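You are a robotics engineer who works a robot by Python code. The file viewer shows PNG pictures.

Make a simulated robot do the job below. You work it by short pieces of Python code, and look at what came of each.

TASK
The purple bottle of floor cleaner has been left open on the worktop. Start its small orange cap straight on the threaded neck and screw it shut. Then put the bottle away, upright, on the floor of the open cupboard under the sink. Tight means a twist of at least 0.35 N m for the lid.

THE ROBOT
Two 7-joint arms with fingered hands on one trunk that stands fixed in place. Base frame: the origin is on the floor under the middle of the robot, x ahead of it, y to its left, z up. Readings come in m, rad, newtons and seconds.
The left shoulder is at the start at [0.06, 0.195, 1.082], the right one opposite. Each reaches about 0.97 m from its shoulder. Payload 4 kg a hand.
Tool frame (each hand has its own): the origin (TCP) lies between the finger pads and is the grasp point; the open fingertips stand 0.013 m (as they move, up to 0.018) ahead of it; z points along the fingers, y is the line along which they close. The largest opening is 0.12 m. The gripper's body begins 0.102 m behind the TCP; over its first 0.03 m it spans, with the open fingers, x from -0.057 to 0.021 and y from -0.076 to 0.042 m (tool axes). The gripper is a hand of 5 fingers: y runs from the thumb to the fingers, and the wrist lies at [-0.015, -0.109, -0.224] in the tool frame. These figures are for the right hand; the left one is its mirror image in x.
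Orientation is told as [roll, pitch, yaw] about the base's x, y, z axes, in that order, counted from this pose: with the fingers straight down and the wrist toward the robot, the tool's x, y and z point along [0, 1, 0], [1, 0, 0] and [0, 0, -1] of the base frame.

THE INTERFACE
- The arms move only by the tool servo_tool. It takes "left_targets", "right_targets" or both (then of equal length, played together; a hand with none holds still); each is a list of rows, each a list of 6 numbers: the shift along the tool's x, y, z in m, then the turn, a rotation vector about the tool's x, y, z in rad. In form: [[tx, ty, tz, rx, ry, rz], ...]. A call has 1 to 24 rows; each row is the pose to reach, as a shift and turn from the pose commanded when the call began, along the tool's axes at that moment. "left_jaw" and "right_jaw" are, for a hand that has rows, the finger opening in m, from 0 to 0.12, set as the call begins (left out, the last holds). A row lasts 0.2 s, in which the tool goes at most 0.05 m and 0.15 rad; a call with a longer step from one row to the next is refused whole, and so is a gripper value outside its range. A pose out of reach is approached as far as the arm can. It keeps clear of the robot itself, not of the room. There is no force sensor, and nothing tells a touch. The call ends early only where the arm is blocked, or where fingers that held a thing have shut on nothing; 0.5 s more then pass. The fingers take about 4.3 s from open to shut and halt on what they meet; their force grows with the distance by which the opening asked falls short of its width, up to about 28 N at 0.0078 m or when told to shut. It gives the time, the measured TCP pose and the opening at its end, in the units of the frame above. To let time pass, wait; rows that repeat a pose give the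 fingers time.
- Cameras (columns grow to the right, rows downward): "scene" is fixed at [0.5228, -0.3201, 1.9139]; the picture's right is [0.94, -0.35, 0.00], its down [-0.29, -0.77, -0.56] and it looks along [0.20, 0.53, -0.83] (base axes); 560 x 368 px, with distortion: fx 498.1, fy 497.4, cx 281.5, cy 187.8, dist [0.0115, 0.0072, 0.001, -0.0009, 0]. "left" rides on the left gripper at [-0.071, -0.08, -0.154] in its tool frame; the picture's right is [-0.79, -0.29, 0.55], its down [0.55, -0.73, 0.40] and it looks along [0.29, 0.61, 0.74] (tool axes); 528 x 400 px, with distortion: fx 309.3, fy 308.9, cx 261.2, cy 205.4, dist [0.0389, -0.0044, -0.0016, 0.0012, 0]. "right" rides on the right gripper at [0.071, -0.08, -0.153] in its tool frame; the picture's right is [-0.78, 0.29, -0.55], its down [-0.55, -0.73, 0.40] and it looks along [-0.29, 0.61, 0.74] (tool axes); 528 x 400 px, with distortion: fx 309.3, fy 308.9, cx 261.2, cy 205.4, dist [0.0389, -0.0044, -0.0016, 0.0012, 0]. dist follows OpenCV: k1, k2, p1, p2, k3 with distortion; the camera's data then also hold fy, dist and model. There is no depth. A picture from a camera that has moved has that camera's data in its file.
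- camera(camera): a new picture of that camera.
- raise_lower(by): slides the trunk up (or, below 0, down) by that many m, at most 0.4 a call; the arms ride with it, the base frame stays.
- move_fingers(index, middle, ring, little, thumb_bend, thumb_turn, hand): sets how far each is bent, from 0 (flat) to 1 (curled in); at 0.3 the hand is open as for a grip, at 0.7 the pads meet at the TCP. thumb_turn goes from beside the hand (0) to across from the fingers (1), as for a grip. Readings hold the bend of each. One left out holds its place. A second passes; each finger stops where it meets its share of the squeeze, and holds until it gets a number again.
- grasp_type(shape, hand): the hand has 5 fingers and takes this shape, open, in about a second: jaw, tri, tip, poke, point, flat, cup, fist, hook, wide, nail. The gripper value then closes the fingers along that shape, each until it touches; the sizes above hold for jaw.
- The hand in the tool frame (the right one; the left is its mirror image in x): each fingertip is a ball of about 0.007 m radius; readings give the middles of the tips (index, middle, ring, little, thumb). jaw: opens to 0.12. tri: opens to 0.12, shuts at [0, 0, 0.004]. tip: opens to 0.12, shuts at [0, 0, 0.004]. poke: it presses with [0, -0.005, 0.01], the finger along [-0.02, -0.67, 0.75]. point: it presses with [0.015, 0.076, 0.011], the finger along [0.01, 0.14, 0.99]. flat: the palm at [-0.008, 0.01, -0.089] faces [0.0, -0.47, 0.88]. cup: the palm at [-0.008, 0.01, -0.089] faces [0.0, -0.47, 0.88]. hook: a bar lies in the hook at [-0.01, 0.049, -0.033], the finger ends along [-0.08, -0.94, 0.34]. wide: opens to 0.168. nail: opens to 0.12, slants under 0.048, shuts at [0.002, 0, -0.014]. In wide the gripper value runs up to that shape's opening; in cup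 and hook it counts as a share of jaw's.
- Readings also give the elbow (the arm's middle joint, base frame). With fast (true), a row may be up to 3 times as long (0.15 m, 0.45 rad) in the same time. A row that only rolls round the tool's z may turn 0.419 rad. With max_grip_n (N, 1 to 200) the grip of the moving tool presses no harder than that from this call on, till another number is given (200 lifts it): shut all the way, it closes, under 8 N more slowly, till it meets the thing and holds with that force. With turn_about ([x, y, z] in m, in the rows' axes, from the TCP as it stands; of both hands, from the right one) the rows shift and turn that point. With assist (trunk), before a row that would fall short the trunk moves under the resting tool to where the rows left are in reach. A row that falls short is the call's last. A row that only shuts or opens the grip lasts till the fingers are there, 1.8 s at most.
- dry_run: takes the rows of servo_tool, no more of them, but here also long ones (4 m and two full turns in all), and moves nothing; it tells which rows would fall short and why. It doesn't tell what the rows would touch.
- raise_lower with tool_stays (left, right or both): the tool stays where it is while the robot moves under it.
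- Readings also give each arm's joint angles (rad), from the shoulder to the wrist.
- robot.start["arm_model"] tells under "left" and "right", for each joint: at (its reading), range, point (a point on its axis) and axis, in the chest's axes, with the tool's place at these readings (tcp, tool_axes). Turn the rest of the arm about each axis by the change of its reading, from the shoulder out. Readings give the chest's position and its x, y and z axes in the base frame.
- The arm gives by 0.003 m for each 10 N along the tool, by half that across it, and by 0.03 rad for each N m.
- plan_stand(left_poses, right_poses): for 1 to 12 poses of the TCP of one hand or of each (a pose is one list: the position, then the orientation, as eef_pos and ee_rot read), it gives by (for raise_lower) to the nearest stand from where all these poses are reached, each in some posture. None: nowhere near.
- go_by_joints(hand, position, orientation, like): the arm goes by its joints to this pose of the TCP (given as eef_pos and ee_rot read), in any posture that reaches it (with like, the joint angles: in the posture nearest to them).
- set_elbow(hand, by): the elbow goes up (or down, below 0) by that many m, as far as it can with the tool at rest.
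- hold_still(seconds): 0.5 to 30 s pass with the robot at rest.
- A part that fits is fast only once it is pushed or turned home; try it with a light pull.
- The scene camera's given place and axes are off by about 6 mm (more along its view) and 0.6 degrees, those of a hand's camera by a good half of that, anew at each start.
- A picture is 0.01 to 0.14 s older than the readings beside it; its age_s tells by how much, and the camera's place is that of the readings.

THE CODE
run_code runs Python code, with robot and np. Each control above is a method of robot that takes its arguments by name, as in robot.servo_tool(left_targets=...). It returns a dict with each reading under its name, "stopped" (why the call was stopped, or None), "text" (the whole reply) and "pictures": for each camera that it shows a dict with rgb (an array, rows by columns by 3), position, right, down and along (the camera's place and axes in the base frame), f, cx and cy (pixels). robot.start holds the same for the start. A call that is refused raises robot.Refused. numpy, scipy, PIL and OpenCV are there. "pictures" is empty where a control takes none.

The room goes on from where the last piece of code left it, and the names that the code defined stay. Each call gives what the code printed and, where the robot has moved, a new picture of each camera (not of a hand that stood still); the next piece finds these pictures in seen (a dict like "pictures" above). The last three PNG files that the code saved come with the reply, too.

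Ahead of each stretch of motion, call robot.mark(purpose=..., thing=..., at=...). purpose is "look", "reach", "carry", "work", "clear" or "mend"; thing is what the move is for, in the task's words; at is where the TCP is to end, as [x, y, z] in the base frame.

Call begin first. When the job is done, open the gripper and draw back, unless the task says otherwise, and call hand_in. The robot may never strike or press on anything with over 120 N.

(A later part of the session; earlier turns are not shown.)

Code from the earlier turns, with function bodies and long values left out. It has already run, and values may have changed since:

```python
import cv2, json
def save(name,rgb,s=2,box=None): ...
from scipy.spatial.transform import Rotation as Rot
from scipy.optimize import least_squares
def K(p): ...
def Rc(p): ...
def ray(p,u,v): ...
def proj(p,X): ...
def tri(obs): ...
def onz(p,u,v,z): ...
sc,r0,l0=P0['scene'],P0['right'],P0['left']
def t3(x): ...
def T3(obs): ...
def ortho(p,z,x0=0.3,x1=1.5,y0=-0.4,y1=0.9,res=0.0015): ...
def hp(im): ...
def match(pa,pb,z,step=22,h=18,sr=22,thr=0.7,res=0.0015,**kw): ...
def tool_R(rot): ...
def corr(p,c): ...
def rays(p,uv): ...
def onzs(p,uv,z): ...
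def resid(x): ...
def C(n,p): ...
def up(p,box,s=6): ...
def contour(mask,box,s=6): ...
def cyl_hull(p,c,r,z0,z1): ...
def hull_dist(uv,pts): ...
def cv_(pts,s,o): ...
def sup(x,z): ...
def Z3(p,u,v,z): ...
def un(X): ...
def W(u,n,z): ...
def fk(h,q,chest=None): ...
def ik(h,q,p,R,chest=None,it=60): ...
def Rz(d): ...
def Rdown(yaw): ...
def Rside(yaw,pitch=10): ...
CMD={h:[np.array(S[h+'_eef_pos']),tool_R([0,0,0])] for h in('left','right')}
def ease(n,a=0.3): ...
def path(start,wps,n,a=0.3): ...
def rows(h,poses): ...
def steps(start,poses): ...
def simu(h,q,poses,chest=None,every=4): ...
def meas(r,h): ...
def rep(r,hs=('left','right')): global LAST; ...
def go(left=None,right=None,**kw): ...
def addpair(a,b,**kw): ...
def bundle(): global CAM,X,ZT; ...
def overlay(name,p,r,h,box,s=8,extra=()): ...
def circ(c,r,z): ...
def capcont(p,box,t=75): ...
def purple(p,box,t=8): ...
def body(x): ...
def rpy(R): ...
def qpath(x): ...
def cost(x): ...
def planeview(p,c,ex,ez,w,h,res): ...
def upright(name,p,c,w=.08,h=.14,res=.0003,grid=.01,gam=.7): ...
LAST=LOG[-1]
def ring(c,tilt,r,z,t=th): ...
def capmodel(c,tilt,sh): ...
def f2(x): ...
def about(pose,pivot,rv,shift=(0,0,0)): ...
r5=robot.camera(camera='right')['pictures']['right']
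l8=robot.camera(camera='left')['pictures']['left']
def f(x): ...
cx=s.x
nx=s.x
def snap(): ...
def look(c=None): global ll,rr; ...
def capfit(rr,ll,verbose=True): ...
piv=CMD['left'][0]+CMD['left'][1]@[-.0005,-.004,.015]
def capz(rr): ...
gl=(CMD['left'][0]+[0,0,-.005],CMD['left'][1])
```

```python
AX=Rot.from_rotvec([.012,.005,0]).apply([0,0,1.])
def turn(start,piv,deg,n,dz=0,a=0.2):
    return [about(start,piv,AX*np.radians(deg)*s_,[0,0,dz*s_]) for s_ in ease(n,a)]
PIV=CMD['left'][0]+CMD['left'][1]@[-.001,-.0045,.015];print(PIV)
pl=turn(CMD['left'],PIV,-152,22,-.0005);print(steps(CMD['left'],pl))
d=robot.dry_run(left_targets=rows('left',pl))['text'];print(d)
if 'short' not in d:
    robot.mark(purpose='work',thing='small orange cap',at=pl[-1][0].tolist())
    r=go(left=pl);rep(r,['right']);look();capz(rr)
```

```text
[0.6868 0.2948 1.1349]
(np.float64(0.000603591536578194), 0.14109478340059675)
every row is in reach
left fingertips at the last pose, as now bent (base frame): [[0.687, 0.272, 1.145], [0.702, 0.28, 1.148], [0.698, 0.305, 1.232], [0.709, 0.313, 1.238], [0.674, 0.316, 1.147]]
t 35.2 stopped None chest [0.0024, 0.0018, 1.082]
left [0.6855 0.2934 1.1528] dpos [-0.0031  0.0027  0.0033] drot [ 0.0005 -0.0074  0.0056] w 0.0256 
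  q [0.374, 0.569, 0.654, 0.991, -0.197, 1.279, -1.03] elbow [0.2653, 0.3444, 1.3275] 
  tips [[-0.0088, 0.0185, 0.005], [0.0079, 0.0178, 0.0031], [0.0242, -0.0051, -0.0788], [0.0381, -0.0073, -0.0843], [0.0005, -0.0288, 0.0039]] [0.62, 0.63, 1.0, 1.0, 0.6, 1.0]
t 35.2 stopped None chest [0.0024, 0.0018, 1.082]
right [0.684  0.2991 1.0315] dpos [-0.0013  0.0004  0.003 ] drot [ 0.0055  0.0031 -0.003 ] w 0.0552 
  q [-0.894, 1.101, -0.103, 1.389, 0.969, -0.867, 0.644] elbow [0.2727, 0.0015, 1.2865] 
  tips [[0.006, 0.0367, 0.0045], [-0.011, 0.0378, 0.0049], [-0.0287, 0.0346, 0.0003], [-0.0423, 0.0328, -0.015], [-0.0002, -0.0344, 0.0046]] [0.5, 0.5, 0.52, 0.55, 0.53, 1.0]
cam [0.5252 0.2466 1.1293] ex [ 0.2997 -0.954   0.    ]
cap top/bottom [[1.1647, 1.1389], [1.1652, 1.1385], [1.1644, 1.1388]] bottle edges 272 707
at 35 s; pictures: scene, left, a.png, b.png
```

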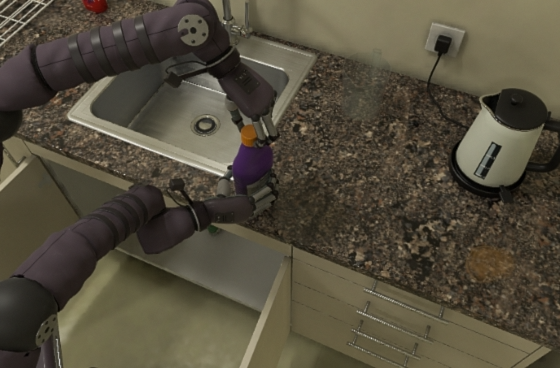

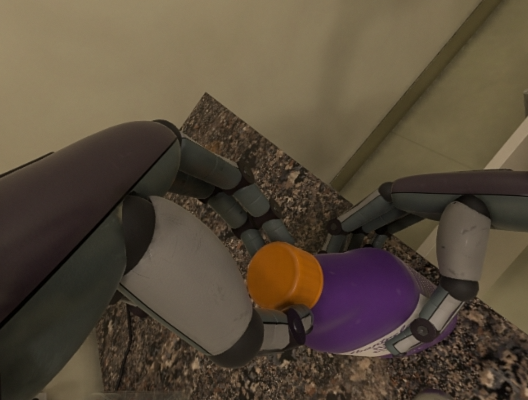

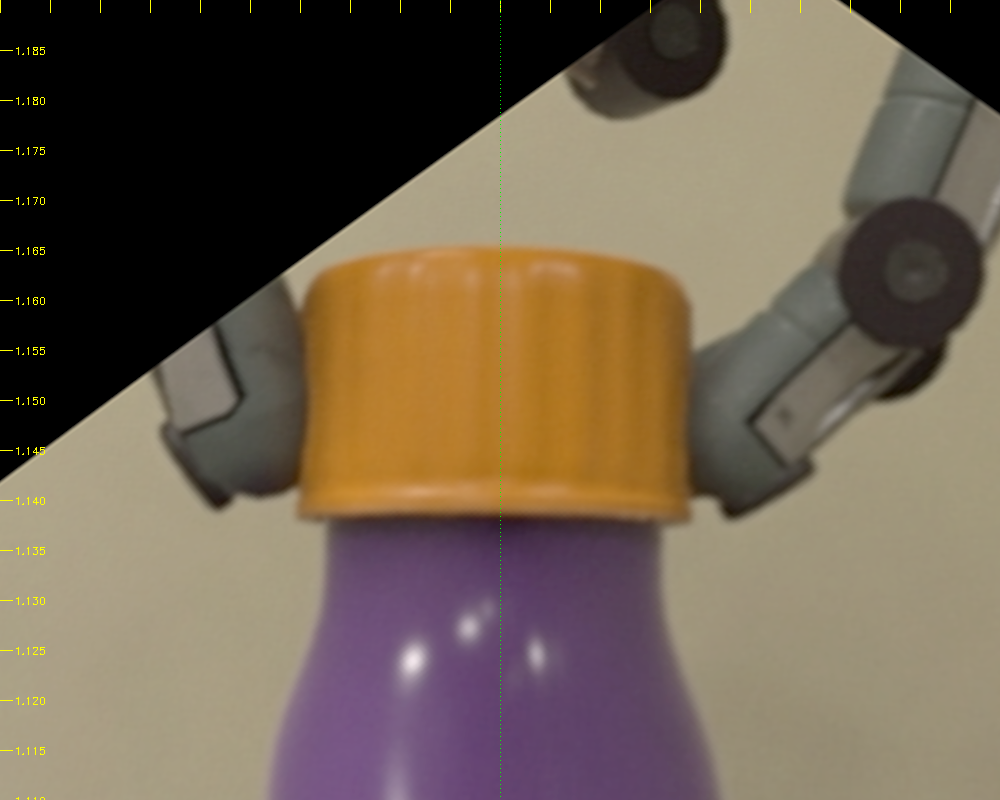

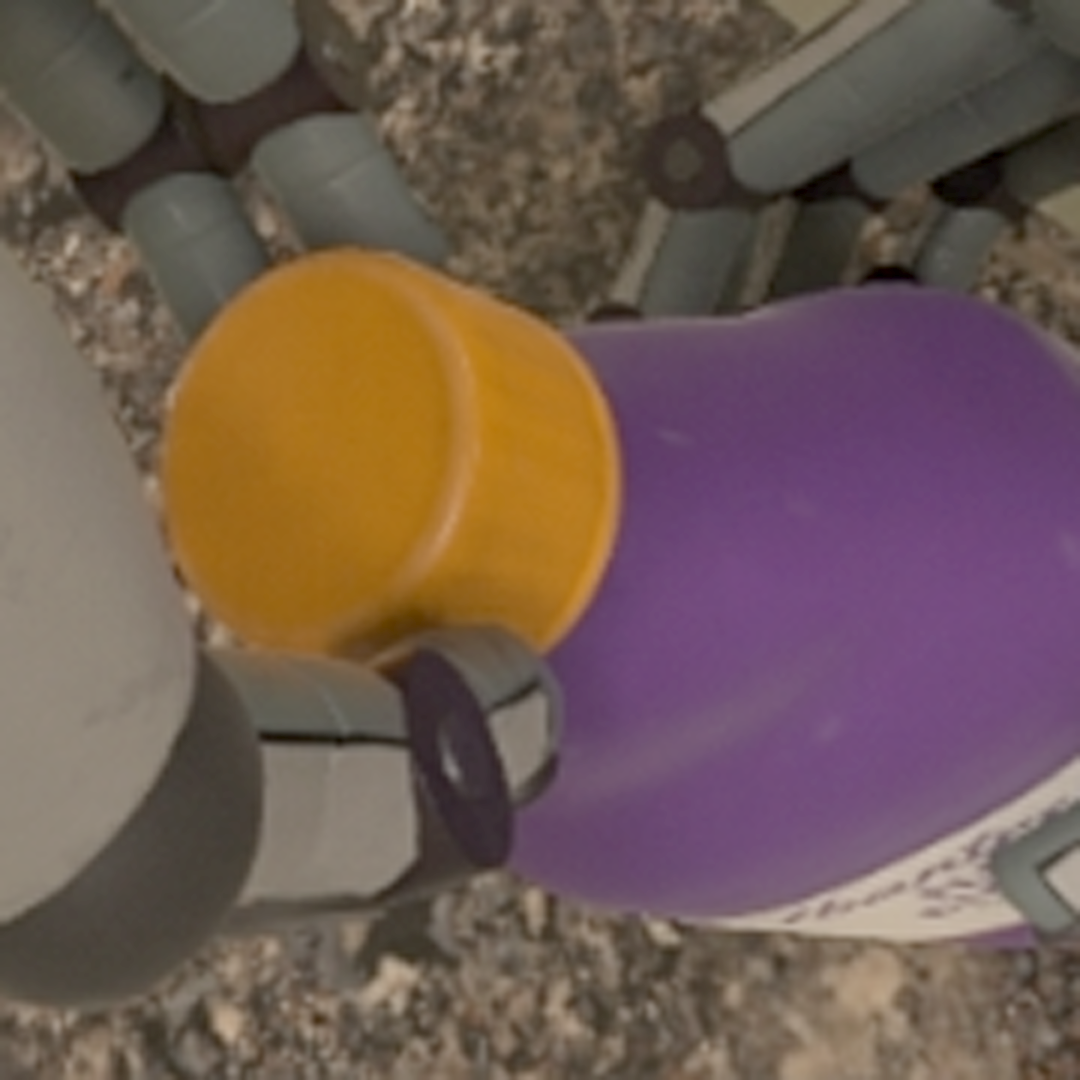

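```python
QA=Rot.from_rotvec([.010,.005,0]).as_matrix()
def cappose(yaw,z,off=-.003):
    R=QA@Rdown(yaw);return (np.r_[.6866,.2949,z]-R@[0,off,0],R)
def rewind(z,y0,y1=90,n=12):
    go(left=[tuple(CMD['left'])],left_jaw=0.058)
    p0,R0=CMD['left'];e0=(p0-cappose(y0,z)[0],Rot.from_matrix(cappose(y0,z)[1].T@R0).as_rotvec());pl=[]
    for s_ in ease(n,.2):
        p,R=cappose(y0+(y1-y0)*s_,z);pl.append((p+e0[0]*(1-s_),R@Rot.from_rotvec(e0[1]*(1-s_)).as_matrix()))
    print(steps(CMD['left'],pl))
    return go(left=pl)
robot.mark(purpose='work',thing='small orange cap',at=cappose(90,1.1545)[0].tolist())
r=rewind(1.1545,-62,90,22);rep(r,['right']);look();capz(rr)
```

```text
t 36.7 stopped None chest [0.0026, 0.0019, 1.082]
left [0.6856 0.2904 1.1515] dpos [-0.003  -0.0003  0.002 ] drot [ 0.0004 -0.003   0.0026] w 0.0593 
  q [0.374, 0.571, 0.654, 0.991, -0.195, 1.283, -1.03] elbow [0.2653, 0.3444, 1.3275] 
  tips [[-0.0073, 0.0363, 0.005], [0.0079, 0.0371, 0.0042], [0.0244, -0.009, -0.0655], [0.0368, -0.0115, -0.0728], [0.0001, -0.037, 0.0043]] [0.51, 0.5, 0.95, 0.96, 0.5, 1.0]
(np.float64(0.0005768749185295243), 0.14127576340100897)
t 41.5 stopped None chest [0.0029, 0.0014, 1.0822]
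left [0.6831 0.2976 1.1574] dpos [-0.0035 -0.0003  0.0029] drot [-0.005   0.002  -0.0038] w 0.0593 
  q [-0.309, 0.693, -0.133, 1.051, -0.892, 1.641, 1.812] elbow [0.3029, 0.2094, 1.3393] 
  tips [[-0.0073, 0.0363, 0.005], [0.0079, 0.0371, 0.0042], [0.0244, -0.009, -0.0655], [0.0368, -0.0115, -0.0728], [0.0001, -0.037, 0.0043]] [0.51, 0.5, 0.95, 0.96, 0.5, 1.0]
t 41.5 stopped None chest [0.0029, 0.0014, 1.0822]
right [0.6841 0.2999 1.0311] dpos [-0.0012  0.0012  0.0026] drot [-0.0008  0.0021  0.    ] w 0.0552 
  q [-0.895, 1.105, -0.103, 1.386, 0.969, -0.867, 0.639] elbow [0.2677, 0.0039, 1.2885] 
  tips [[0.006, 0.0367, 0.0045], [-0.011, 0.0378, 0.0049], [-0.0272, 0.0346, 0.0002], [-0.0423, 0.0328, -0.015], [0.0011, -0.0349, 0.0039]] [0.5, 0.5, 0.52, 0.55, 0.53, 1.0]
cam [0.5252 0.2466 1.1293] ex [ 0.2997 -0.954   0.    ]
cap top/bottom [[1.1648, 1.1387], [1.1653, 1.1387], [1.1643, 1.1389]] bottle edges 261 697
at 41 s; pictures: scene, left, a.png, b.png
```

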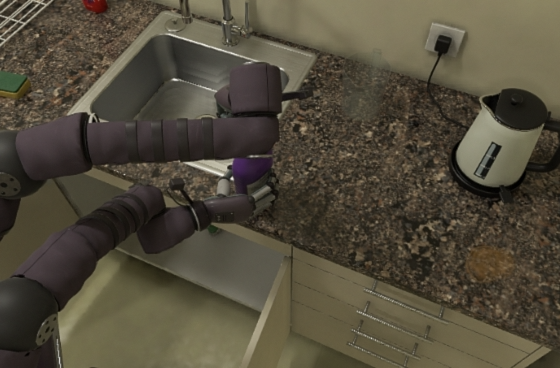

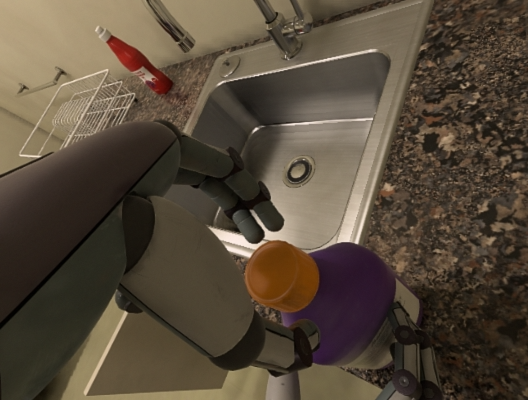

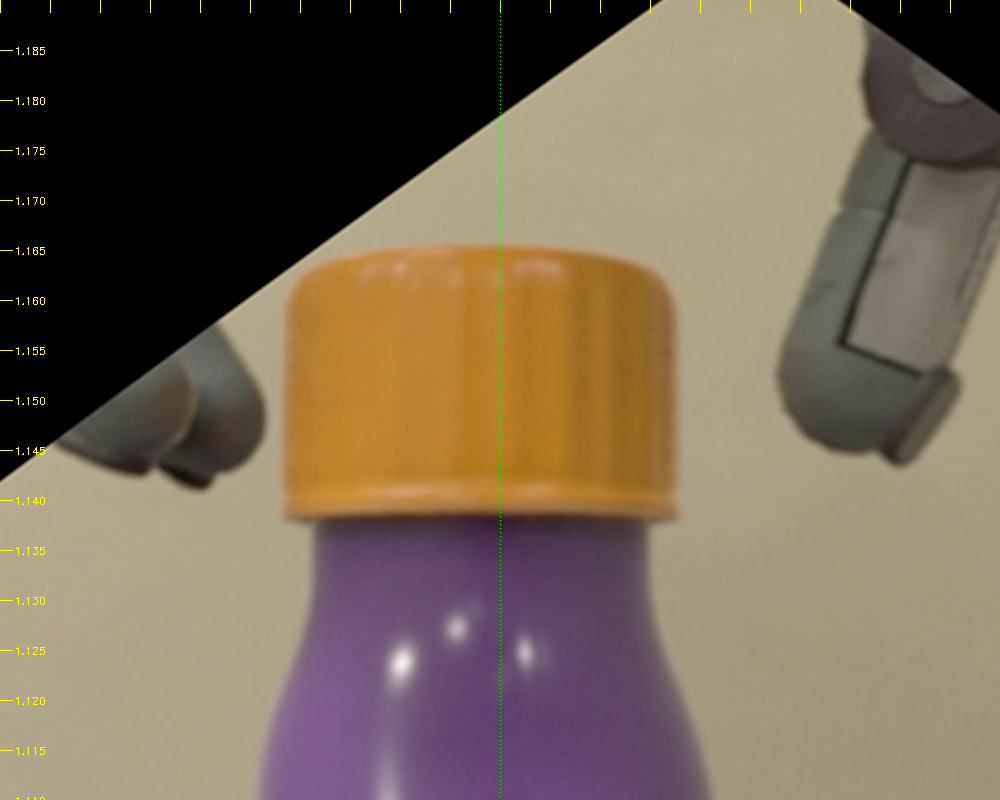

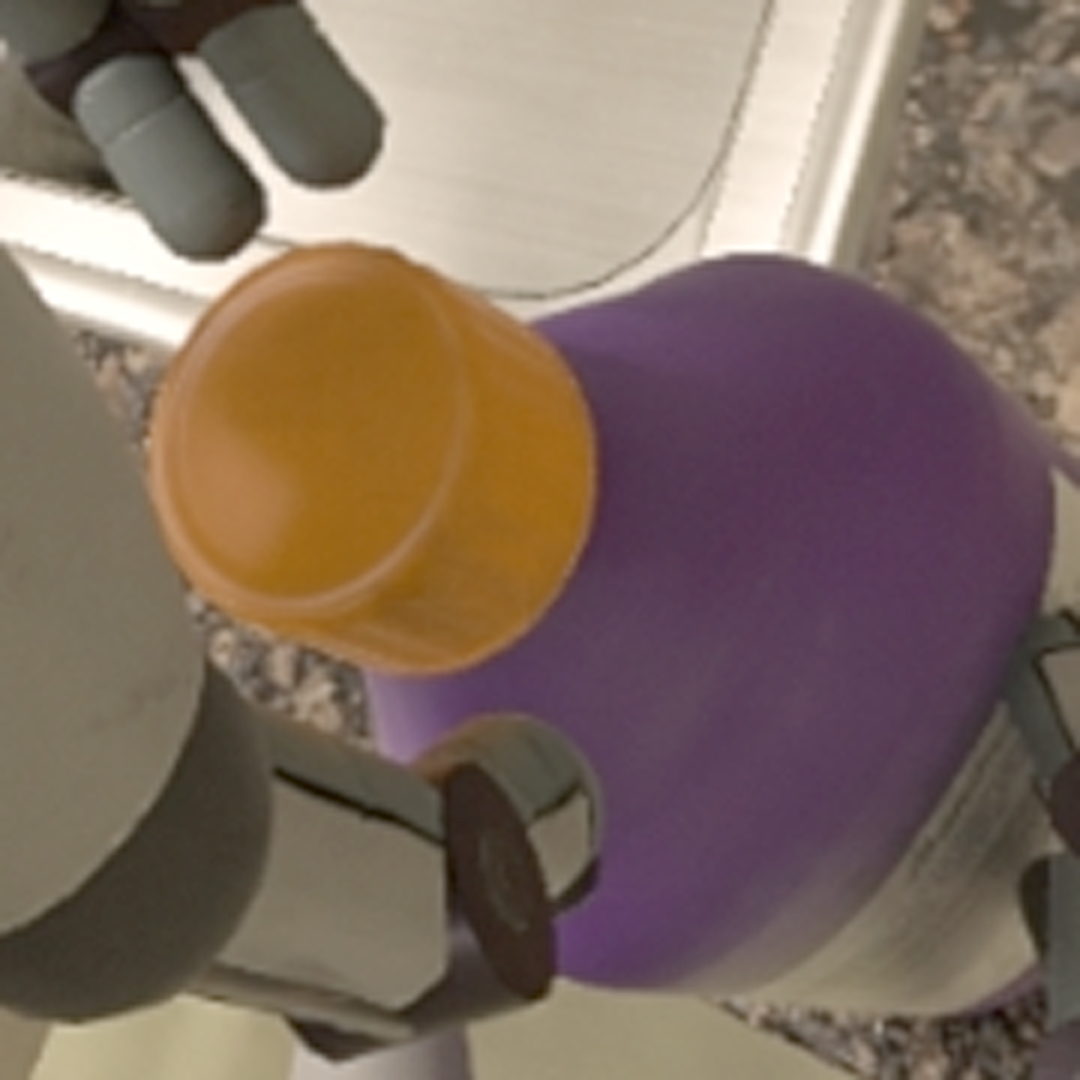

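```python
g=(CMD['left'][0]+[.0005,.0015,-.002],CMD['left'][1])
go(left=[g,g],left_jaw=0.0)
PIV=CMD['left'][0]+CMD['left'][1]@[0,-.003,.015]
pl=turn(CMD['left'],PIV,-115,18,-.0015,a=.25);print(steps(CMD['left'],pl))
r=go(left=pl);rep(r,['right']);look();capz(rr);save('c.png',rr['rgb'],2)
```

```text
t 42.5 stopped None chest [0.0028, 0.0013, 1.0822]
left [0.6847 0.3004 1.1554] dpos [-0.0024  0.001   0.0029] drot [-0.005   0.002  -0.0038] w 0.0375 
  q [-0.305, 0.693, -0.134, 1.051, -0.892, 1.637, 1.808] elbow [0.3032, 0.2146, 1.3396] 
  tips [[-0.0079, 0.0221, 0.0046], [0.0082, 0.0231, 0.005], [0.0244, -0.009, -0.0655], [0.0368, -0.0115, -0.0728], [-0.0003, -0.029, 0.0036]] [0.6, 0.59, 0.95, 0.96, 0.56, 1.0]
(np.float64(0.0004262285124644013), 0.13626516152473334)
t 46.8 stopped None chest [0.0026, 0.0018, 1.0824]
left [0.6872 0.2977 1.1533] dpos [-0.0026  0.0026  0.0023] drot [ 0.0009 -0.0011  0.0123] w 0.0254 
  q [0.253, 0.408, 0.422, 1.264, -0.328, 0.944, -0.326] elbow [0.2311, 0.325, 1.365] 
  tips [[-0.0074, 0.0188, 0.0048], [0.0104, 0.0188, 0.004], [0.0239, -0.0056, -0.0772], [0.0385, -0.0076, -0.0841], [-0.0052, -0.0261, 0.0035]] [0.62, 0.62, 1.0, 1.0, 0.6, 0.99]
t 46.8 stopped None chest [0.0026, 0.0018, 1.0824]
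right [0.6853 0.2983 1.0306] dpos [-0.     -0.0004  0.0021] drot [-0.0027 -0.0029 -0.009 ] w 0.0549 
  q [-0.895, 1.11, -0.105, 1.381, 0.976, -0.874, 0.634] elbow [0.2706, 0.0033, 1.2864] 
  tips [[0.006, 0.0367, 0.0045], [-0.011, 0.0378, 0.0049], [-0.0272, 0.0346, 0.0002], [-0.0423, 0.0328, -0.015], [0.0009, -0.0354, 0.0041]] [0.5, 0.5, 0.52, 0.55, 0.53, 1.0]
cam [0.5252 0.2466 1.1293] ex [ 0.2997 -0.954   0.    ]
cap top/bottom [[1.1436, 1.1385], [1.1641, 1.1379], [1.1633, 1.1379]] bottle edges 270 701
at 47 s; pictures: scene, left, a.png, b.png, c.png
```

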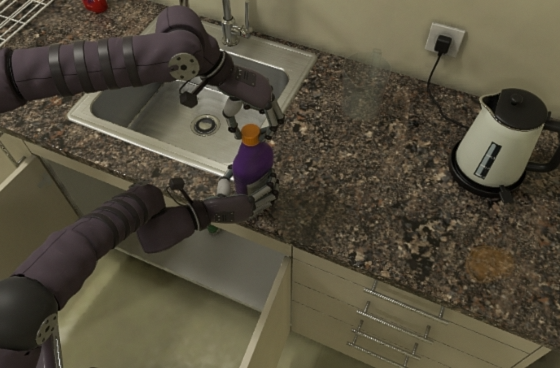

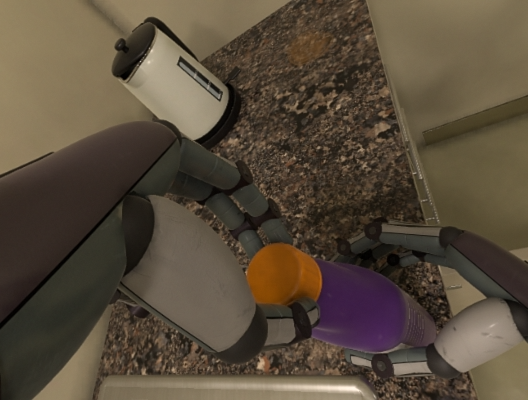

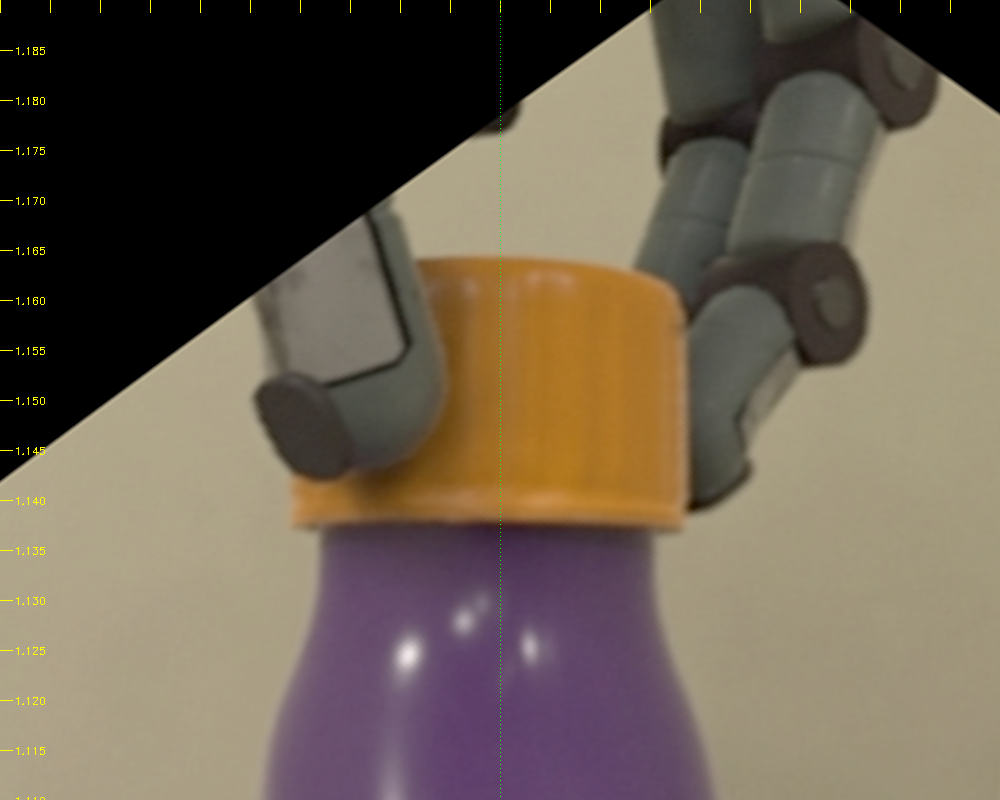

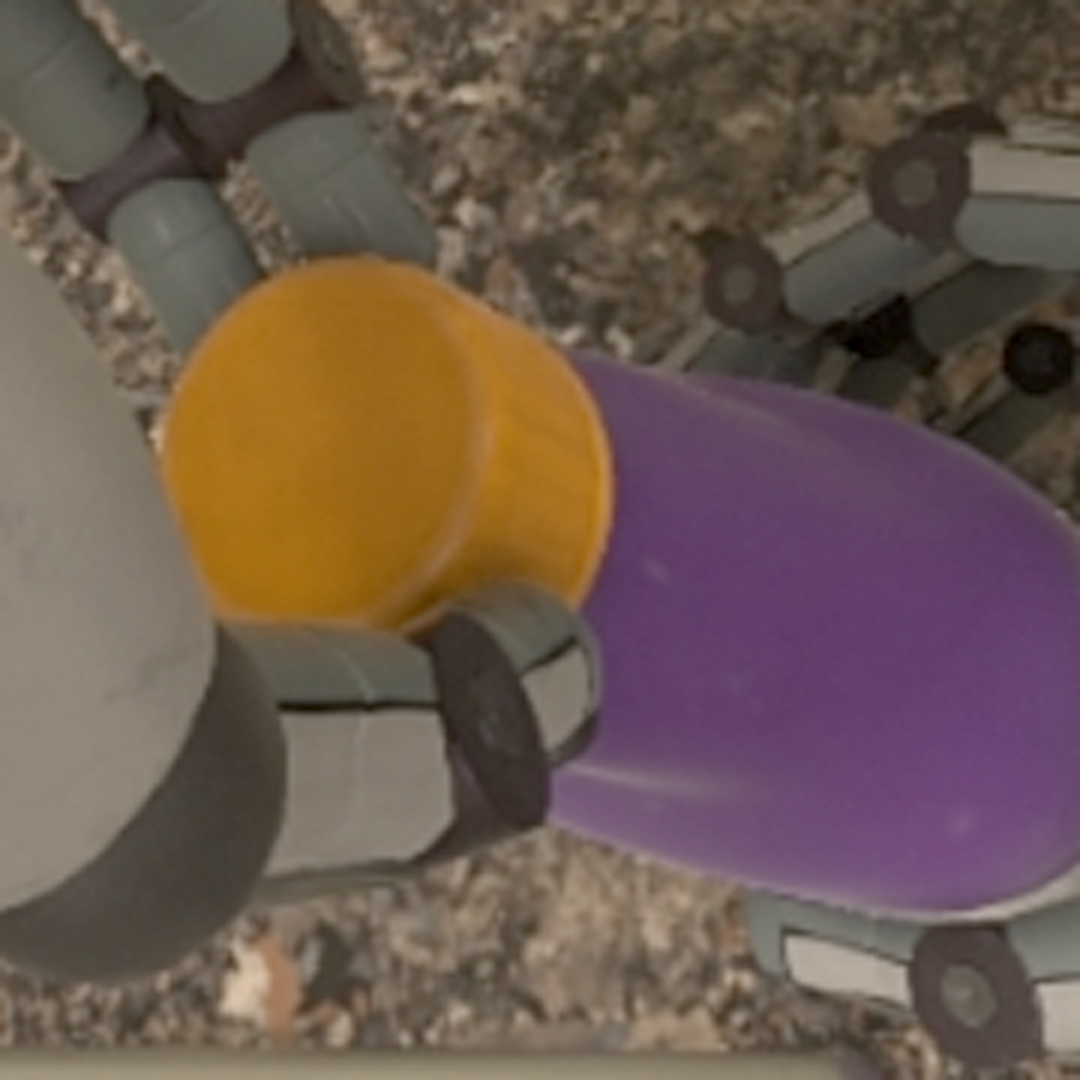

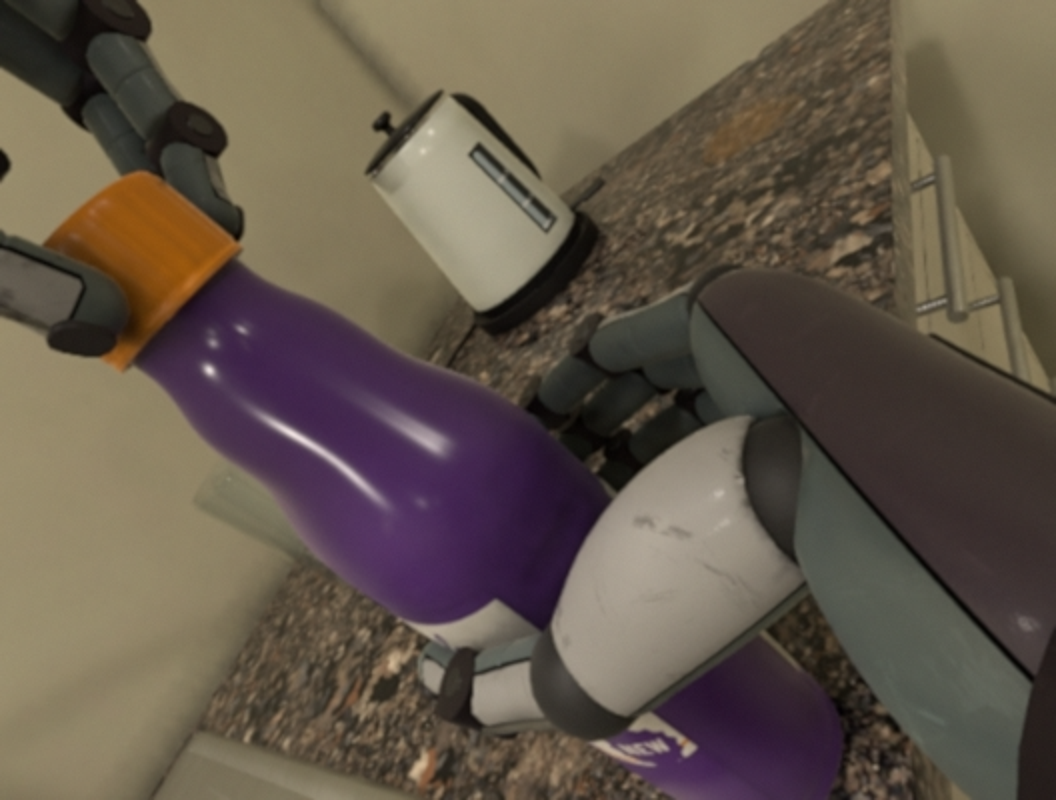

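```python
pl=turn(CMD['left'],PIV,-22,7,-.0002,a=.3)
r=go(left=pl);rep(r,['right']);look();capz(rr);save('c.png',rr['rgb'],2)
```

```text
t 48.7 stopped None chest [0.0027, 0.0019, 1.0824]
left [0.6869 0.2955 1.1542] dpos [-0.0023  0.0013  0.0034] drot [ 0.0022 -0.0041  0.0252] w 0.0254 
  q [0.335, 0.531, 0.571, 1.045, -0.223, 1.187, -0.735] elbow [0.2615, 0.3395, 1.3371] 
  tips [[-0.0074, 0.0188, 0.0048], [0.0091, 0.019, 0.0055], [0.0239, -0.0056, -0.0772], [0.0385, -0.0076, -0.0841], [-0.0042, -0.0262, 0.0043]] [0.62, 0.62, 1.0, 1.0, 0.6, 1.0]
t 48.7 stopped None chest [0.0027, 0.0019, 1.0824]
right [0.6857 0.2986 1.0298] dpos [ 0.0004 -0.0001  0.0013] drot [-0.0014 -0.     -0.019 ] w 0.0546 
  q [-0.897, 1.112, -0.103, 1.374, 0.991, -0.88, 0.623] elbow [0.2694, 0.0055, 1.284] 
  tips [[0.006, 0.0367, 0.0045], [-0.011, 0.0378, 0.0049], [-0.0274, 0.0336, -0.0001], [-0.0423, 0.0328, -0.015], [0.0009, -0.0354, 0.0041]] [0.5, 0.5, 0.52, 0.55, 0.53, 1.0]
cam [0.5252 0.2466 1.1293] ex [ 0.2997 -0.954   0.    ]
cap top/bottom [[1.1636, 1.1383], [1.1641, 1.1379], [1.1632, 1.1377]] bottle edges 271 704
at 49 s; pictures: scene, left, a.png, b.png, c.png
```

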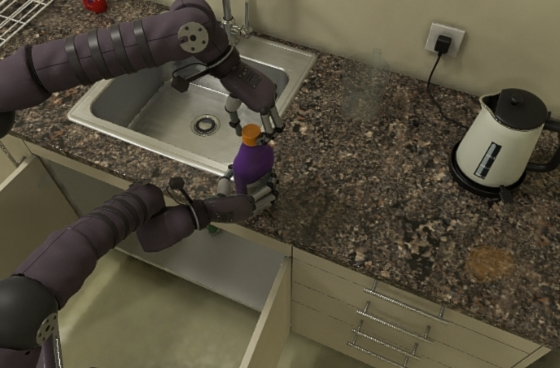

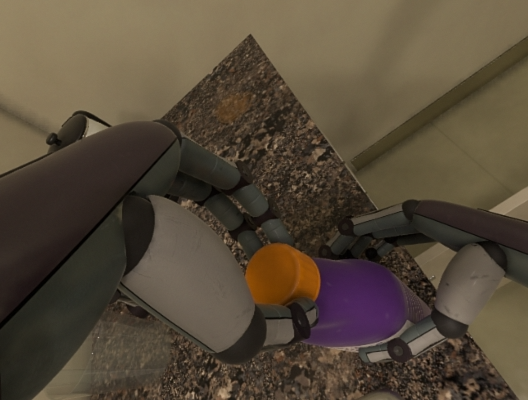

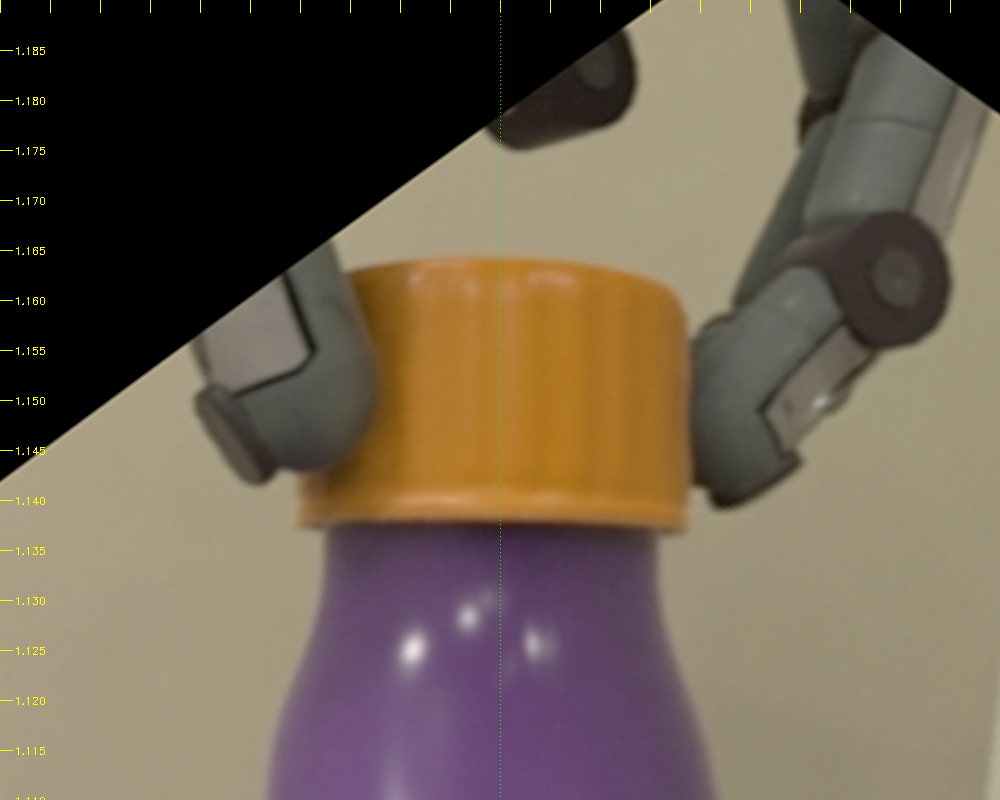

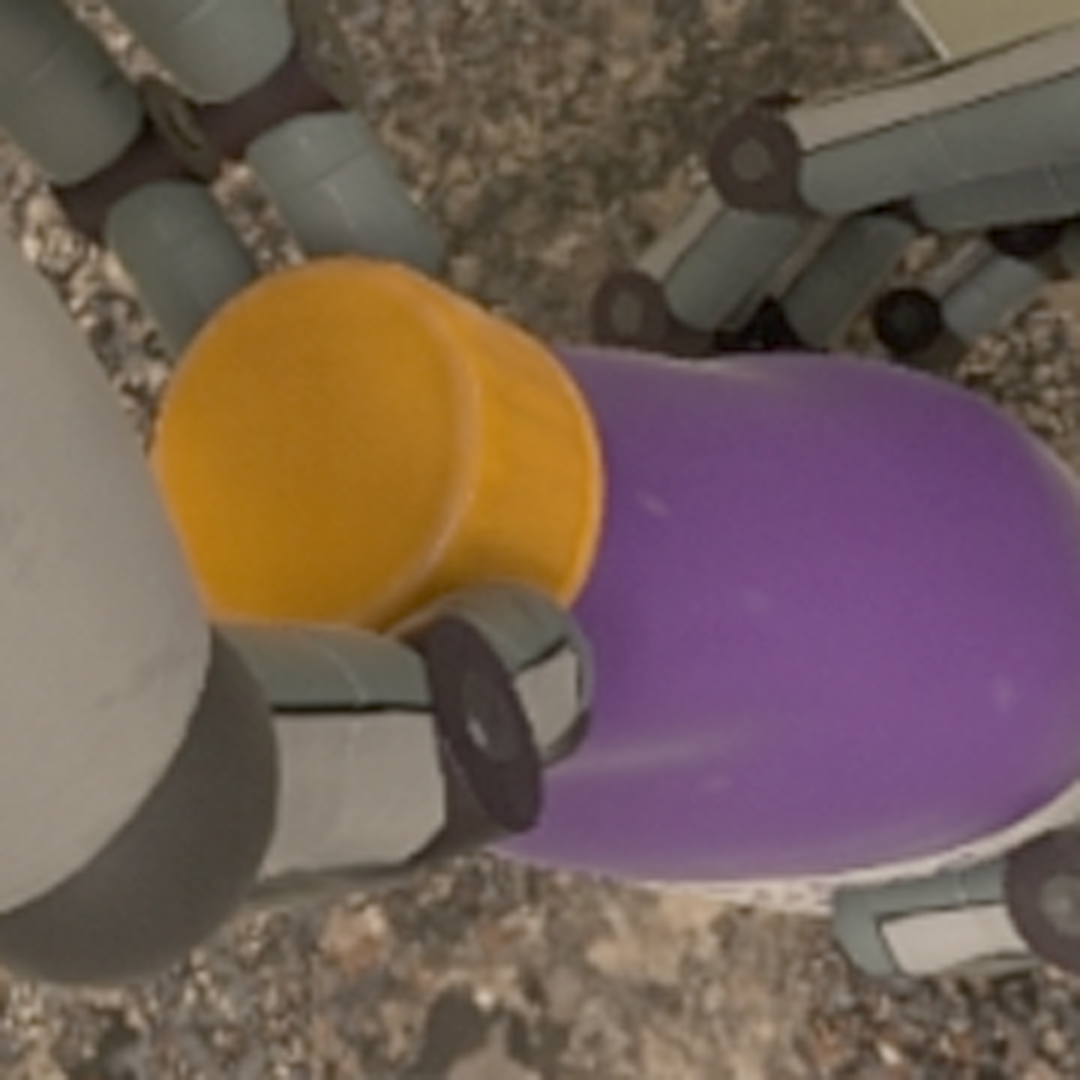

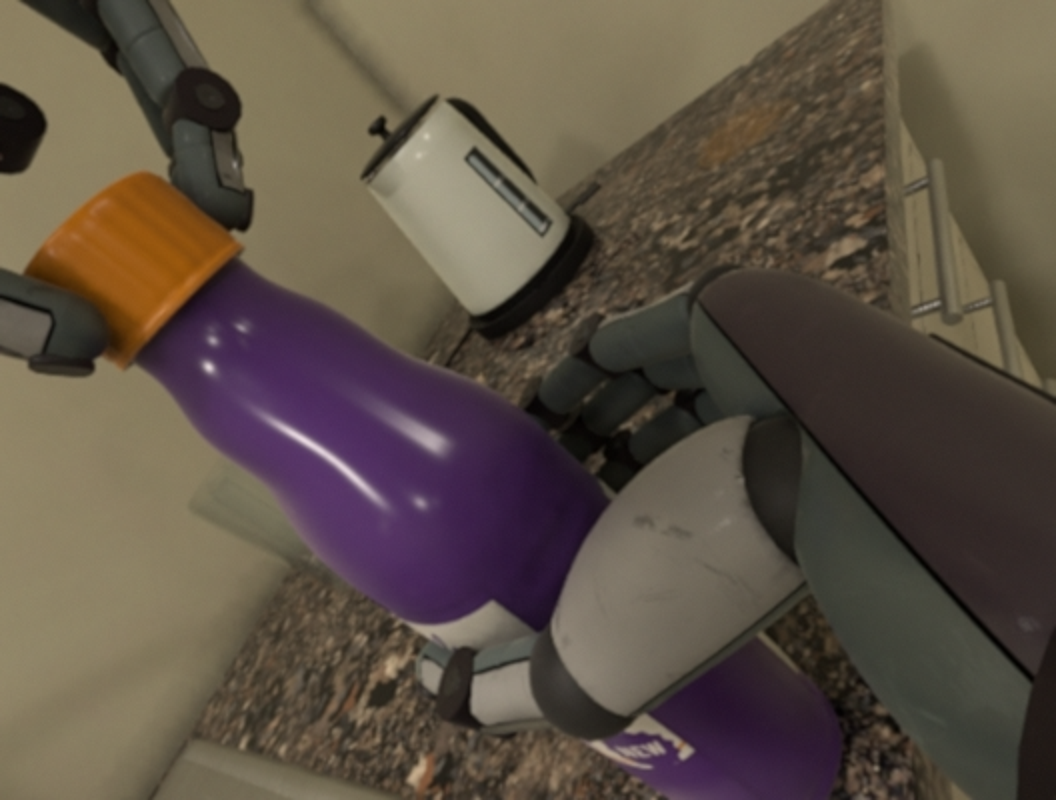

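```python
PARK=W(0.13,0.46,1.25)
robot.mark(purpose='clear',thing='small orange cap',at=PARK.tolist())
r=go(left=[tuple(CMD['left'])],left_jaw=0.07);rep(r,['right']);look();capz(rr)
ch=LAST['chest position']
p0,R0=CMD['left']
pl=path(CMD['left'],[(p0+[0,0,.04],R0),(p0*.8+PARK*.2+[0,0,.07],Rdown(-38)),(PARK,Rdown(0))],18,.3)
print(steps(CMD['left'],pl));ql=simu('left',LAST['left_joint angles'],pl,ch)
OUT=W(-0.16,0.505,1.055);Rp=Rside(68)
p0,R0=CMD['right']
pr=path(CMD['right'],[(p0+[0,0,.015],R0),(p0*.8+OUT*.2+[0,0,.025],Rside(52)),(OUT,Rp)],14,.4)
qr=simu('right',LAST['right_joint angles'],pr,ch)
ch2=np.array(ch)-[0,0,.5]
pp=path((OUT-[0,0,.5],Rp),[(W(-.155,.62,.35),Rp),(W(-.15,.785,.30),Rp),(W(-.15,.785,.265),Rp)],16)
q=simu('right',qr,pp,ch2,2)
print(robot.dry_run(left_targets=rows('left',pl))['text'],robot.dry_run(right_targets=rows('right',pr))['text'])
print([onz(C('scene',sc),45,305,z) for z in(.2,.3,.4)])
```

```text
t 50.0 stopped None chest [0.0027, 0.0018, 1.0824]
left [0.6869 0.2957 1.1521] dpos [-0.0023  0.0015  0.0013] drot [-0.0005  0.0003 -0.0007] w 0.0711 
  q [0.339, 0.545, 0.581, 1.026, -0.222, 1.21, -0.761] elbow [0.2621, 0.3417, 1.335] 
  tips [[-0.0085, 0.0417, 0.0057], [0.009, 0.0424, 0.0052], [0.0247, -0.0104, -0.0671], [0.0363, -0.0108, -0.0745], [0.0003, -0.0432, 0.0046]] [0.46, 0.46, 0.95, 0.96, 0.46, 1.0]
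t 50.0 stopped None chest [0.0027, 0.0018, 1.0824]
right [0.6854 0.2984 1.0303] dpos [ 0.0001 -0.0003  0.0018] drot [-0.0008  0.0007 -0.001 ] w 0.0546 
  q [-0.895, 1.105, -0.105, 1.388, 0.967, -0.869, 0.642] elbow [0.2735, 0.0032, 1.2852] 
  tips [[0.006, 0.0367, 0.0045], [-0.011, 0.0378, 0.0049], [-0.0271, 0.0351, 0.0], [-0.0423, 0.0328, -0.015], [-0.0001, -0.0366, 0.0036]] [0.5, 0.5, 0.52, 0.55, 0.53, 1.0]
cam [0.5252 0.2466 1.1293] ex [ 0.2997 -0.954   0.    ]
cap top/bottom [[1.1632, 1.1373], [1.1637, 1.1371], [1.1628, 1.1373]] bottle edges 264 697
(np.float64(0.04300944342793399), 0.06540904484905825)
3 [ 0.3   0.51  0.59  0.92 -0.24  1.32 -0.68] err 0.0000 elb [0.26 0.33 1.35] wr [0.6  0.38 1.44]
7 [ 0.52 -0.01  0.51  1.46  0.02  1.15 -0.64] err 0.0000 elb [0.09 0.31 1.42] wr [0.44 0.41 1.47]
11 [ 0.62 -0.43  0.33  1.77  0.18  1.15 -0.67] err 0.0000 elb [-0.02  0.24  1.42] wr [0.28 0.42 1.47]
15 [ 0.68 -0.71  0.13  1.91  0.19  1.24 -0.7 ] err 0.0000 elb [-0.09  0.17  1.4 ] wr [0.15 0.43 1.47]
3 [-0.92  1.   -0.1   1.52  0.92 -0.86  0.68] err 0.0000 elb [ 0.26 -0.01  1.32] wr [0.43 0.19 1.08]
7 [-0.98  0.83 -0.07  1.9   0.73 -0.95  0.89] err 0.0000 elb [ 0.22 -0.05  1.36] wr [0.36 0.13 1.08]
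11 [-1.01  0.71 -0.02  2.18  0.61 -1.05  1.01] err 0.0000 elb [ 0.2  -0.07  1.39] wr [0.3  0.09 1.08]
1 [-1.    0.78 -0.01  2.2   0.57 -1.12  1.07] err 0.0000 elb [ 0.21 -0.05  0.87] wr [0.29 0.08 0.55]
3 [-0.96  0.98 -0.01  2.11  0.5  -1.22  1.13] err 0.0000 elb [ 0.24 -0.01  0.83] wr [0.3  0.1  0.49]
5 [-0.92  1.19 -0.01  1.93  0.45 -1.24  1.15] err 0.0000 elb [0.27 0.03 0.77] wr [0.33 0.13 0.43]
7 [-0.89  1.35 -0.01  1.72  0.43 -1.19  1.13] err 0.0000 elb [0.28 0.05 0.71] wr [0.36 0.16 0.38]
9 [-0.86  1.49 -0.01  1.41  0.43 -1.04  1.05] err 0.0000 elb [0.29 0.06 0.67] wr [0.4  0.21 0.36]
11 [-0.82  1.7   0.01  0.91  0.5  -0.78  0.88] err 0.0000 elb [0.3  0.07 0.59] wr [0.46 0.27 0.34]
13 [-0.8   1.86  0.04  0.64  0.52 -0.68  0.79] err 0.0000 elb [0.29 0.07 0.54] wr [0.48 0.28 0.31]
15 [-0.78  1.95  0.06  0.51  0.51 -0.65  0.77] err 0.0000 elb [0.28 0.07 0.5 ] wr [0.48 0.28 0.29]
every row is in reach
left fingertips at the last pose, as now bent (base frame): [[0.272, 0.41, 1.247], [0.272, 0.428, 1.247], [0.22, 0.443, 1.319], [0.219, 0.456, 1.326], [0.187, 0.419, 1.248]] every row is in reach
right fingertips at the last pose, as now bent (base frame): [[0.505, 0.237, 1.061], [0.504, 0.234, 1.044], [0.499, 0.228, 1.03], [0.491, 0.212, 1.016], [0.436, 0.262, 1.056]]
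[array([-0.0522,  0.5881,  0.2   ]), array([-0.0187,  0.5344,  0.3   ]), array([0.0148, 0.4808, 0.4   ])]
at 50 s; pictures: scene, left, a.png, b.png
```

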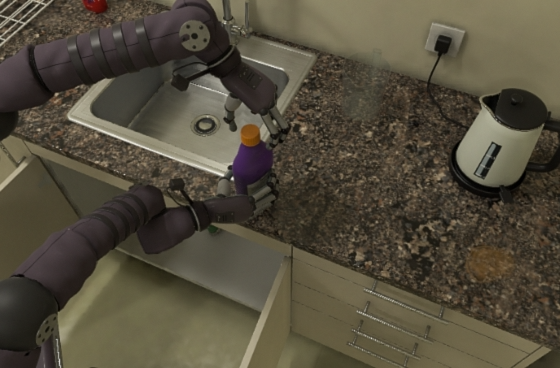

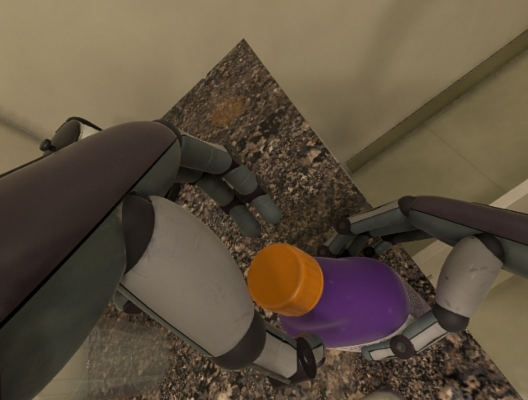

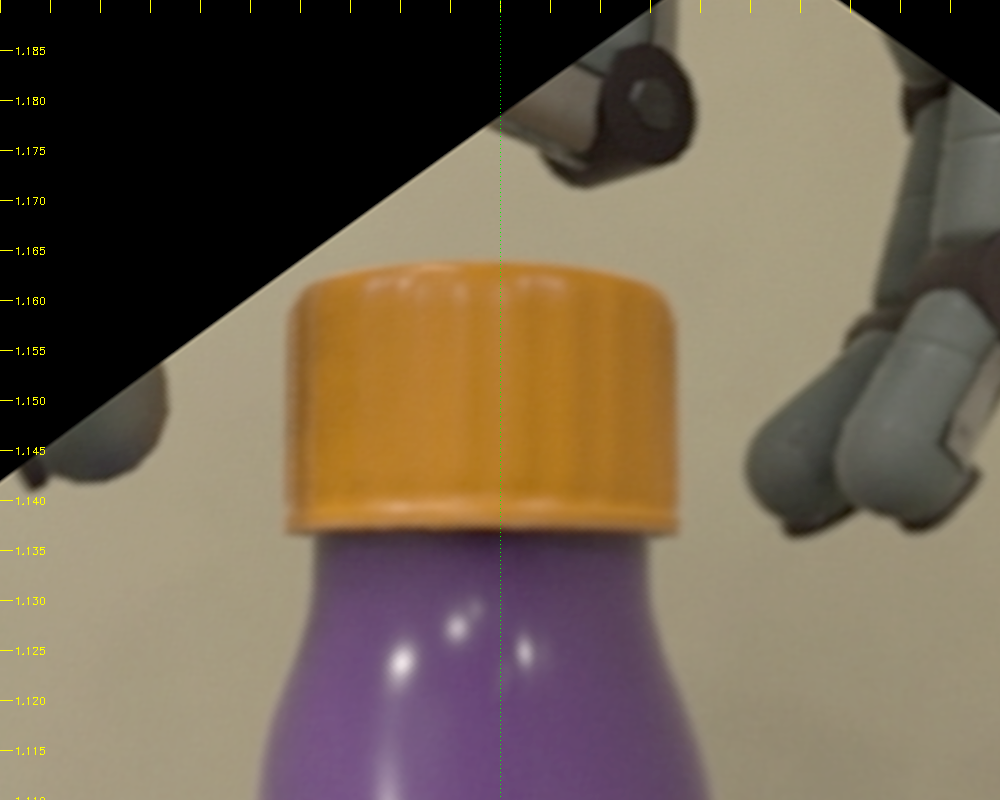

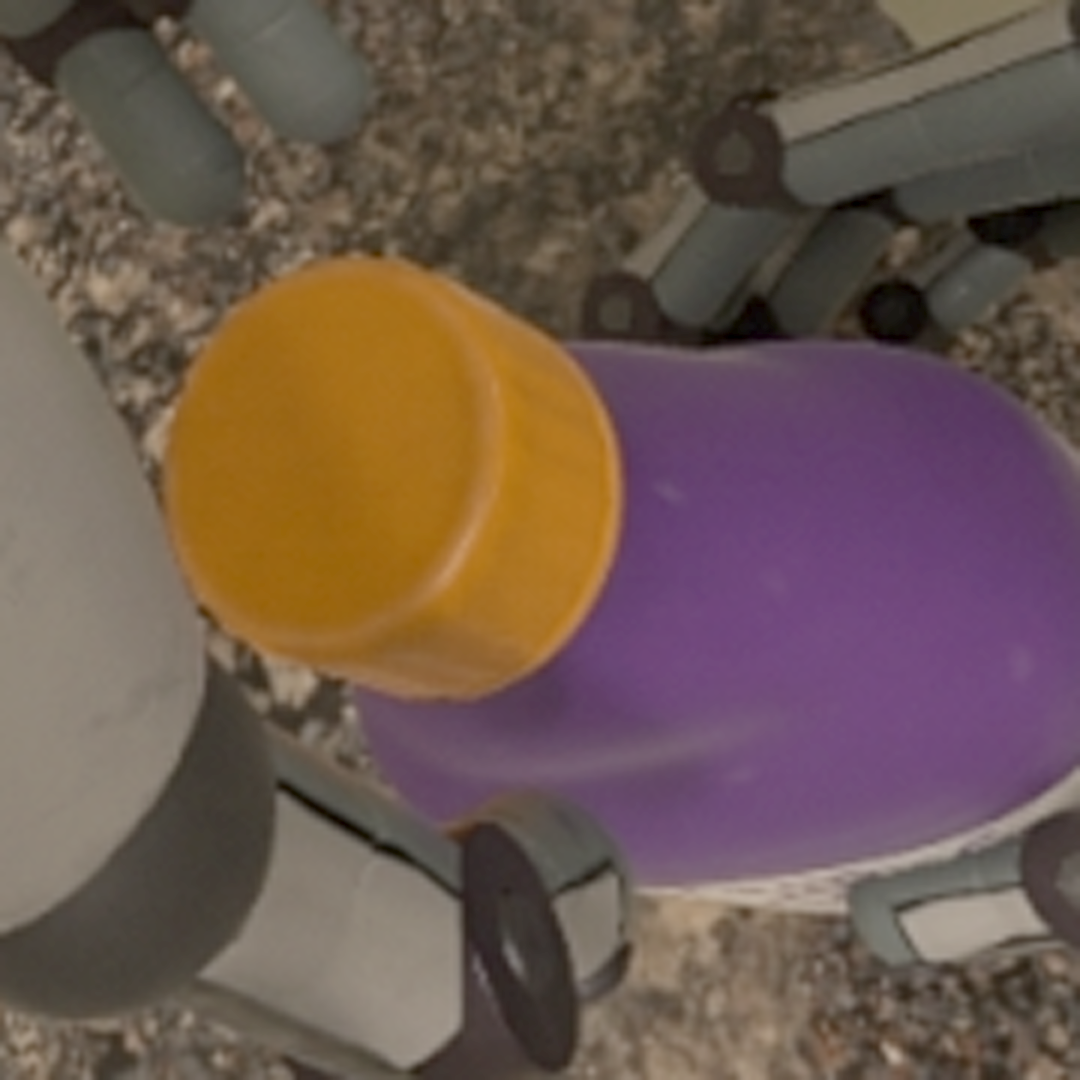

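```python
r6=rr;rd6=LAST
PARK=W(0.08,0.47,1.25)
p0,R0=CMD['left']
pl=path(CMD['left'],[(p0+[0,0,.045],R0),(p0*.8+PARK*.2+[0,0,.07],Rdown(-38)),(PARK,Rdown(0))],20,.35)
pr=[tuple(CMD['right'])]*6+pr
print(steps(CMD['left'],pl),steps(CMD['right'],pr),pl[5][0],pl[7][0],pr[7][0])
d=robot.dry_run(left_targets=rows('left',pl),right_targets=rows('right',pr))['text'];print(d)
if 'short' not in d:
    robot.mark(purpose='carry',thing='purple bottle of floor cleaner',at=W(-.15,.785,.27).tolist())
    r=go(left=pl,right=pr)
```

```text
(np.float64(0.03672081471219727), 0.06292506297369542) (np.float64(0.02463026186300072), 0.03792820853431333) [0.6375 0.306  1.2339] [0.5745 0.3205 1.2426] [0.6853 0.2987 1.0424]
every row is in reach
left fingertips at the last pose, as now bent (base frame): [[0.315, 0.382, 1.247], [0.315, 0.4, 1.247], [0.263, 0.415, 1.319], [0.262, 0.428, 1.326], [0.23, 0.391, 1.248]]
right fingertips at the last pose, as now bent (base frame): [[0.505, 0.237, 1.061], [0.504, 0.234, 1.044], [0.499, 0.228, 1.03], [0.491, 0.212, 1.016], [0.436, 0.262, 1.056]]
t 54.5 stopped None chest [-0.0001, 0.0012, 1.0831]
left [0.2717 0.3924 1.2527] dpos [-0.0033  0.003   0.0027] drot [-0.    -0.002 -0.004] w 0.0709 
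  q [0.641, -0.728, 0.197, 1.939, 0.154, 1.194, -0.567] elbow [-0.1014, 0.1702, 1.3985] 
  tips [[-0.0085, 0.0417, 0.0057], [0.009, 0.0424, 0.0052], [0.0232, -0.0096, -0.0656], [0.0363, -0.0108, -0.0745], [0.0003, -0.0432, 0.0046]] [0.46, 0.46, 0.95, 0.96, 0.46, 1.0]
right [0.4688 0.2451 1.0555] dpos [-0.001   0.0002  0.0005] drot [-0.0013  0.0027 -0.001 ] w 0.0546 
  q [-1.031, 0.688, -0.021, 2.222, 0.606, -1.061, 1.025] elbow [0.1903, -0.075, 1.3917] 
  tips [[0.006, 0.0367, 0.0045], [-0.0125, 0.0367, 0.0057], [-0.0265, 0.0349, 0.0003], [-0.0423, 0.0328, -0.015], [0.0002, -0.0351, 0.0037]] [0.5, 0.5, 0.52, 0.55, 0.53, 1.0]
at 55 s; pictures: scene, right, left
```

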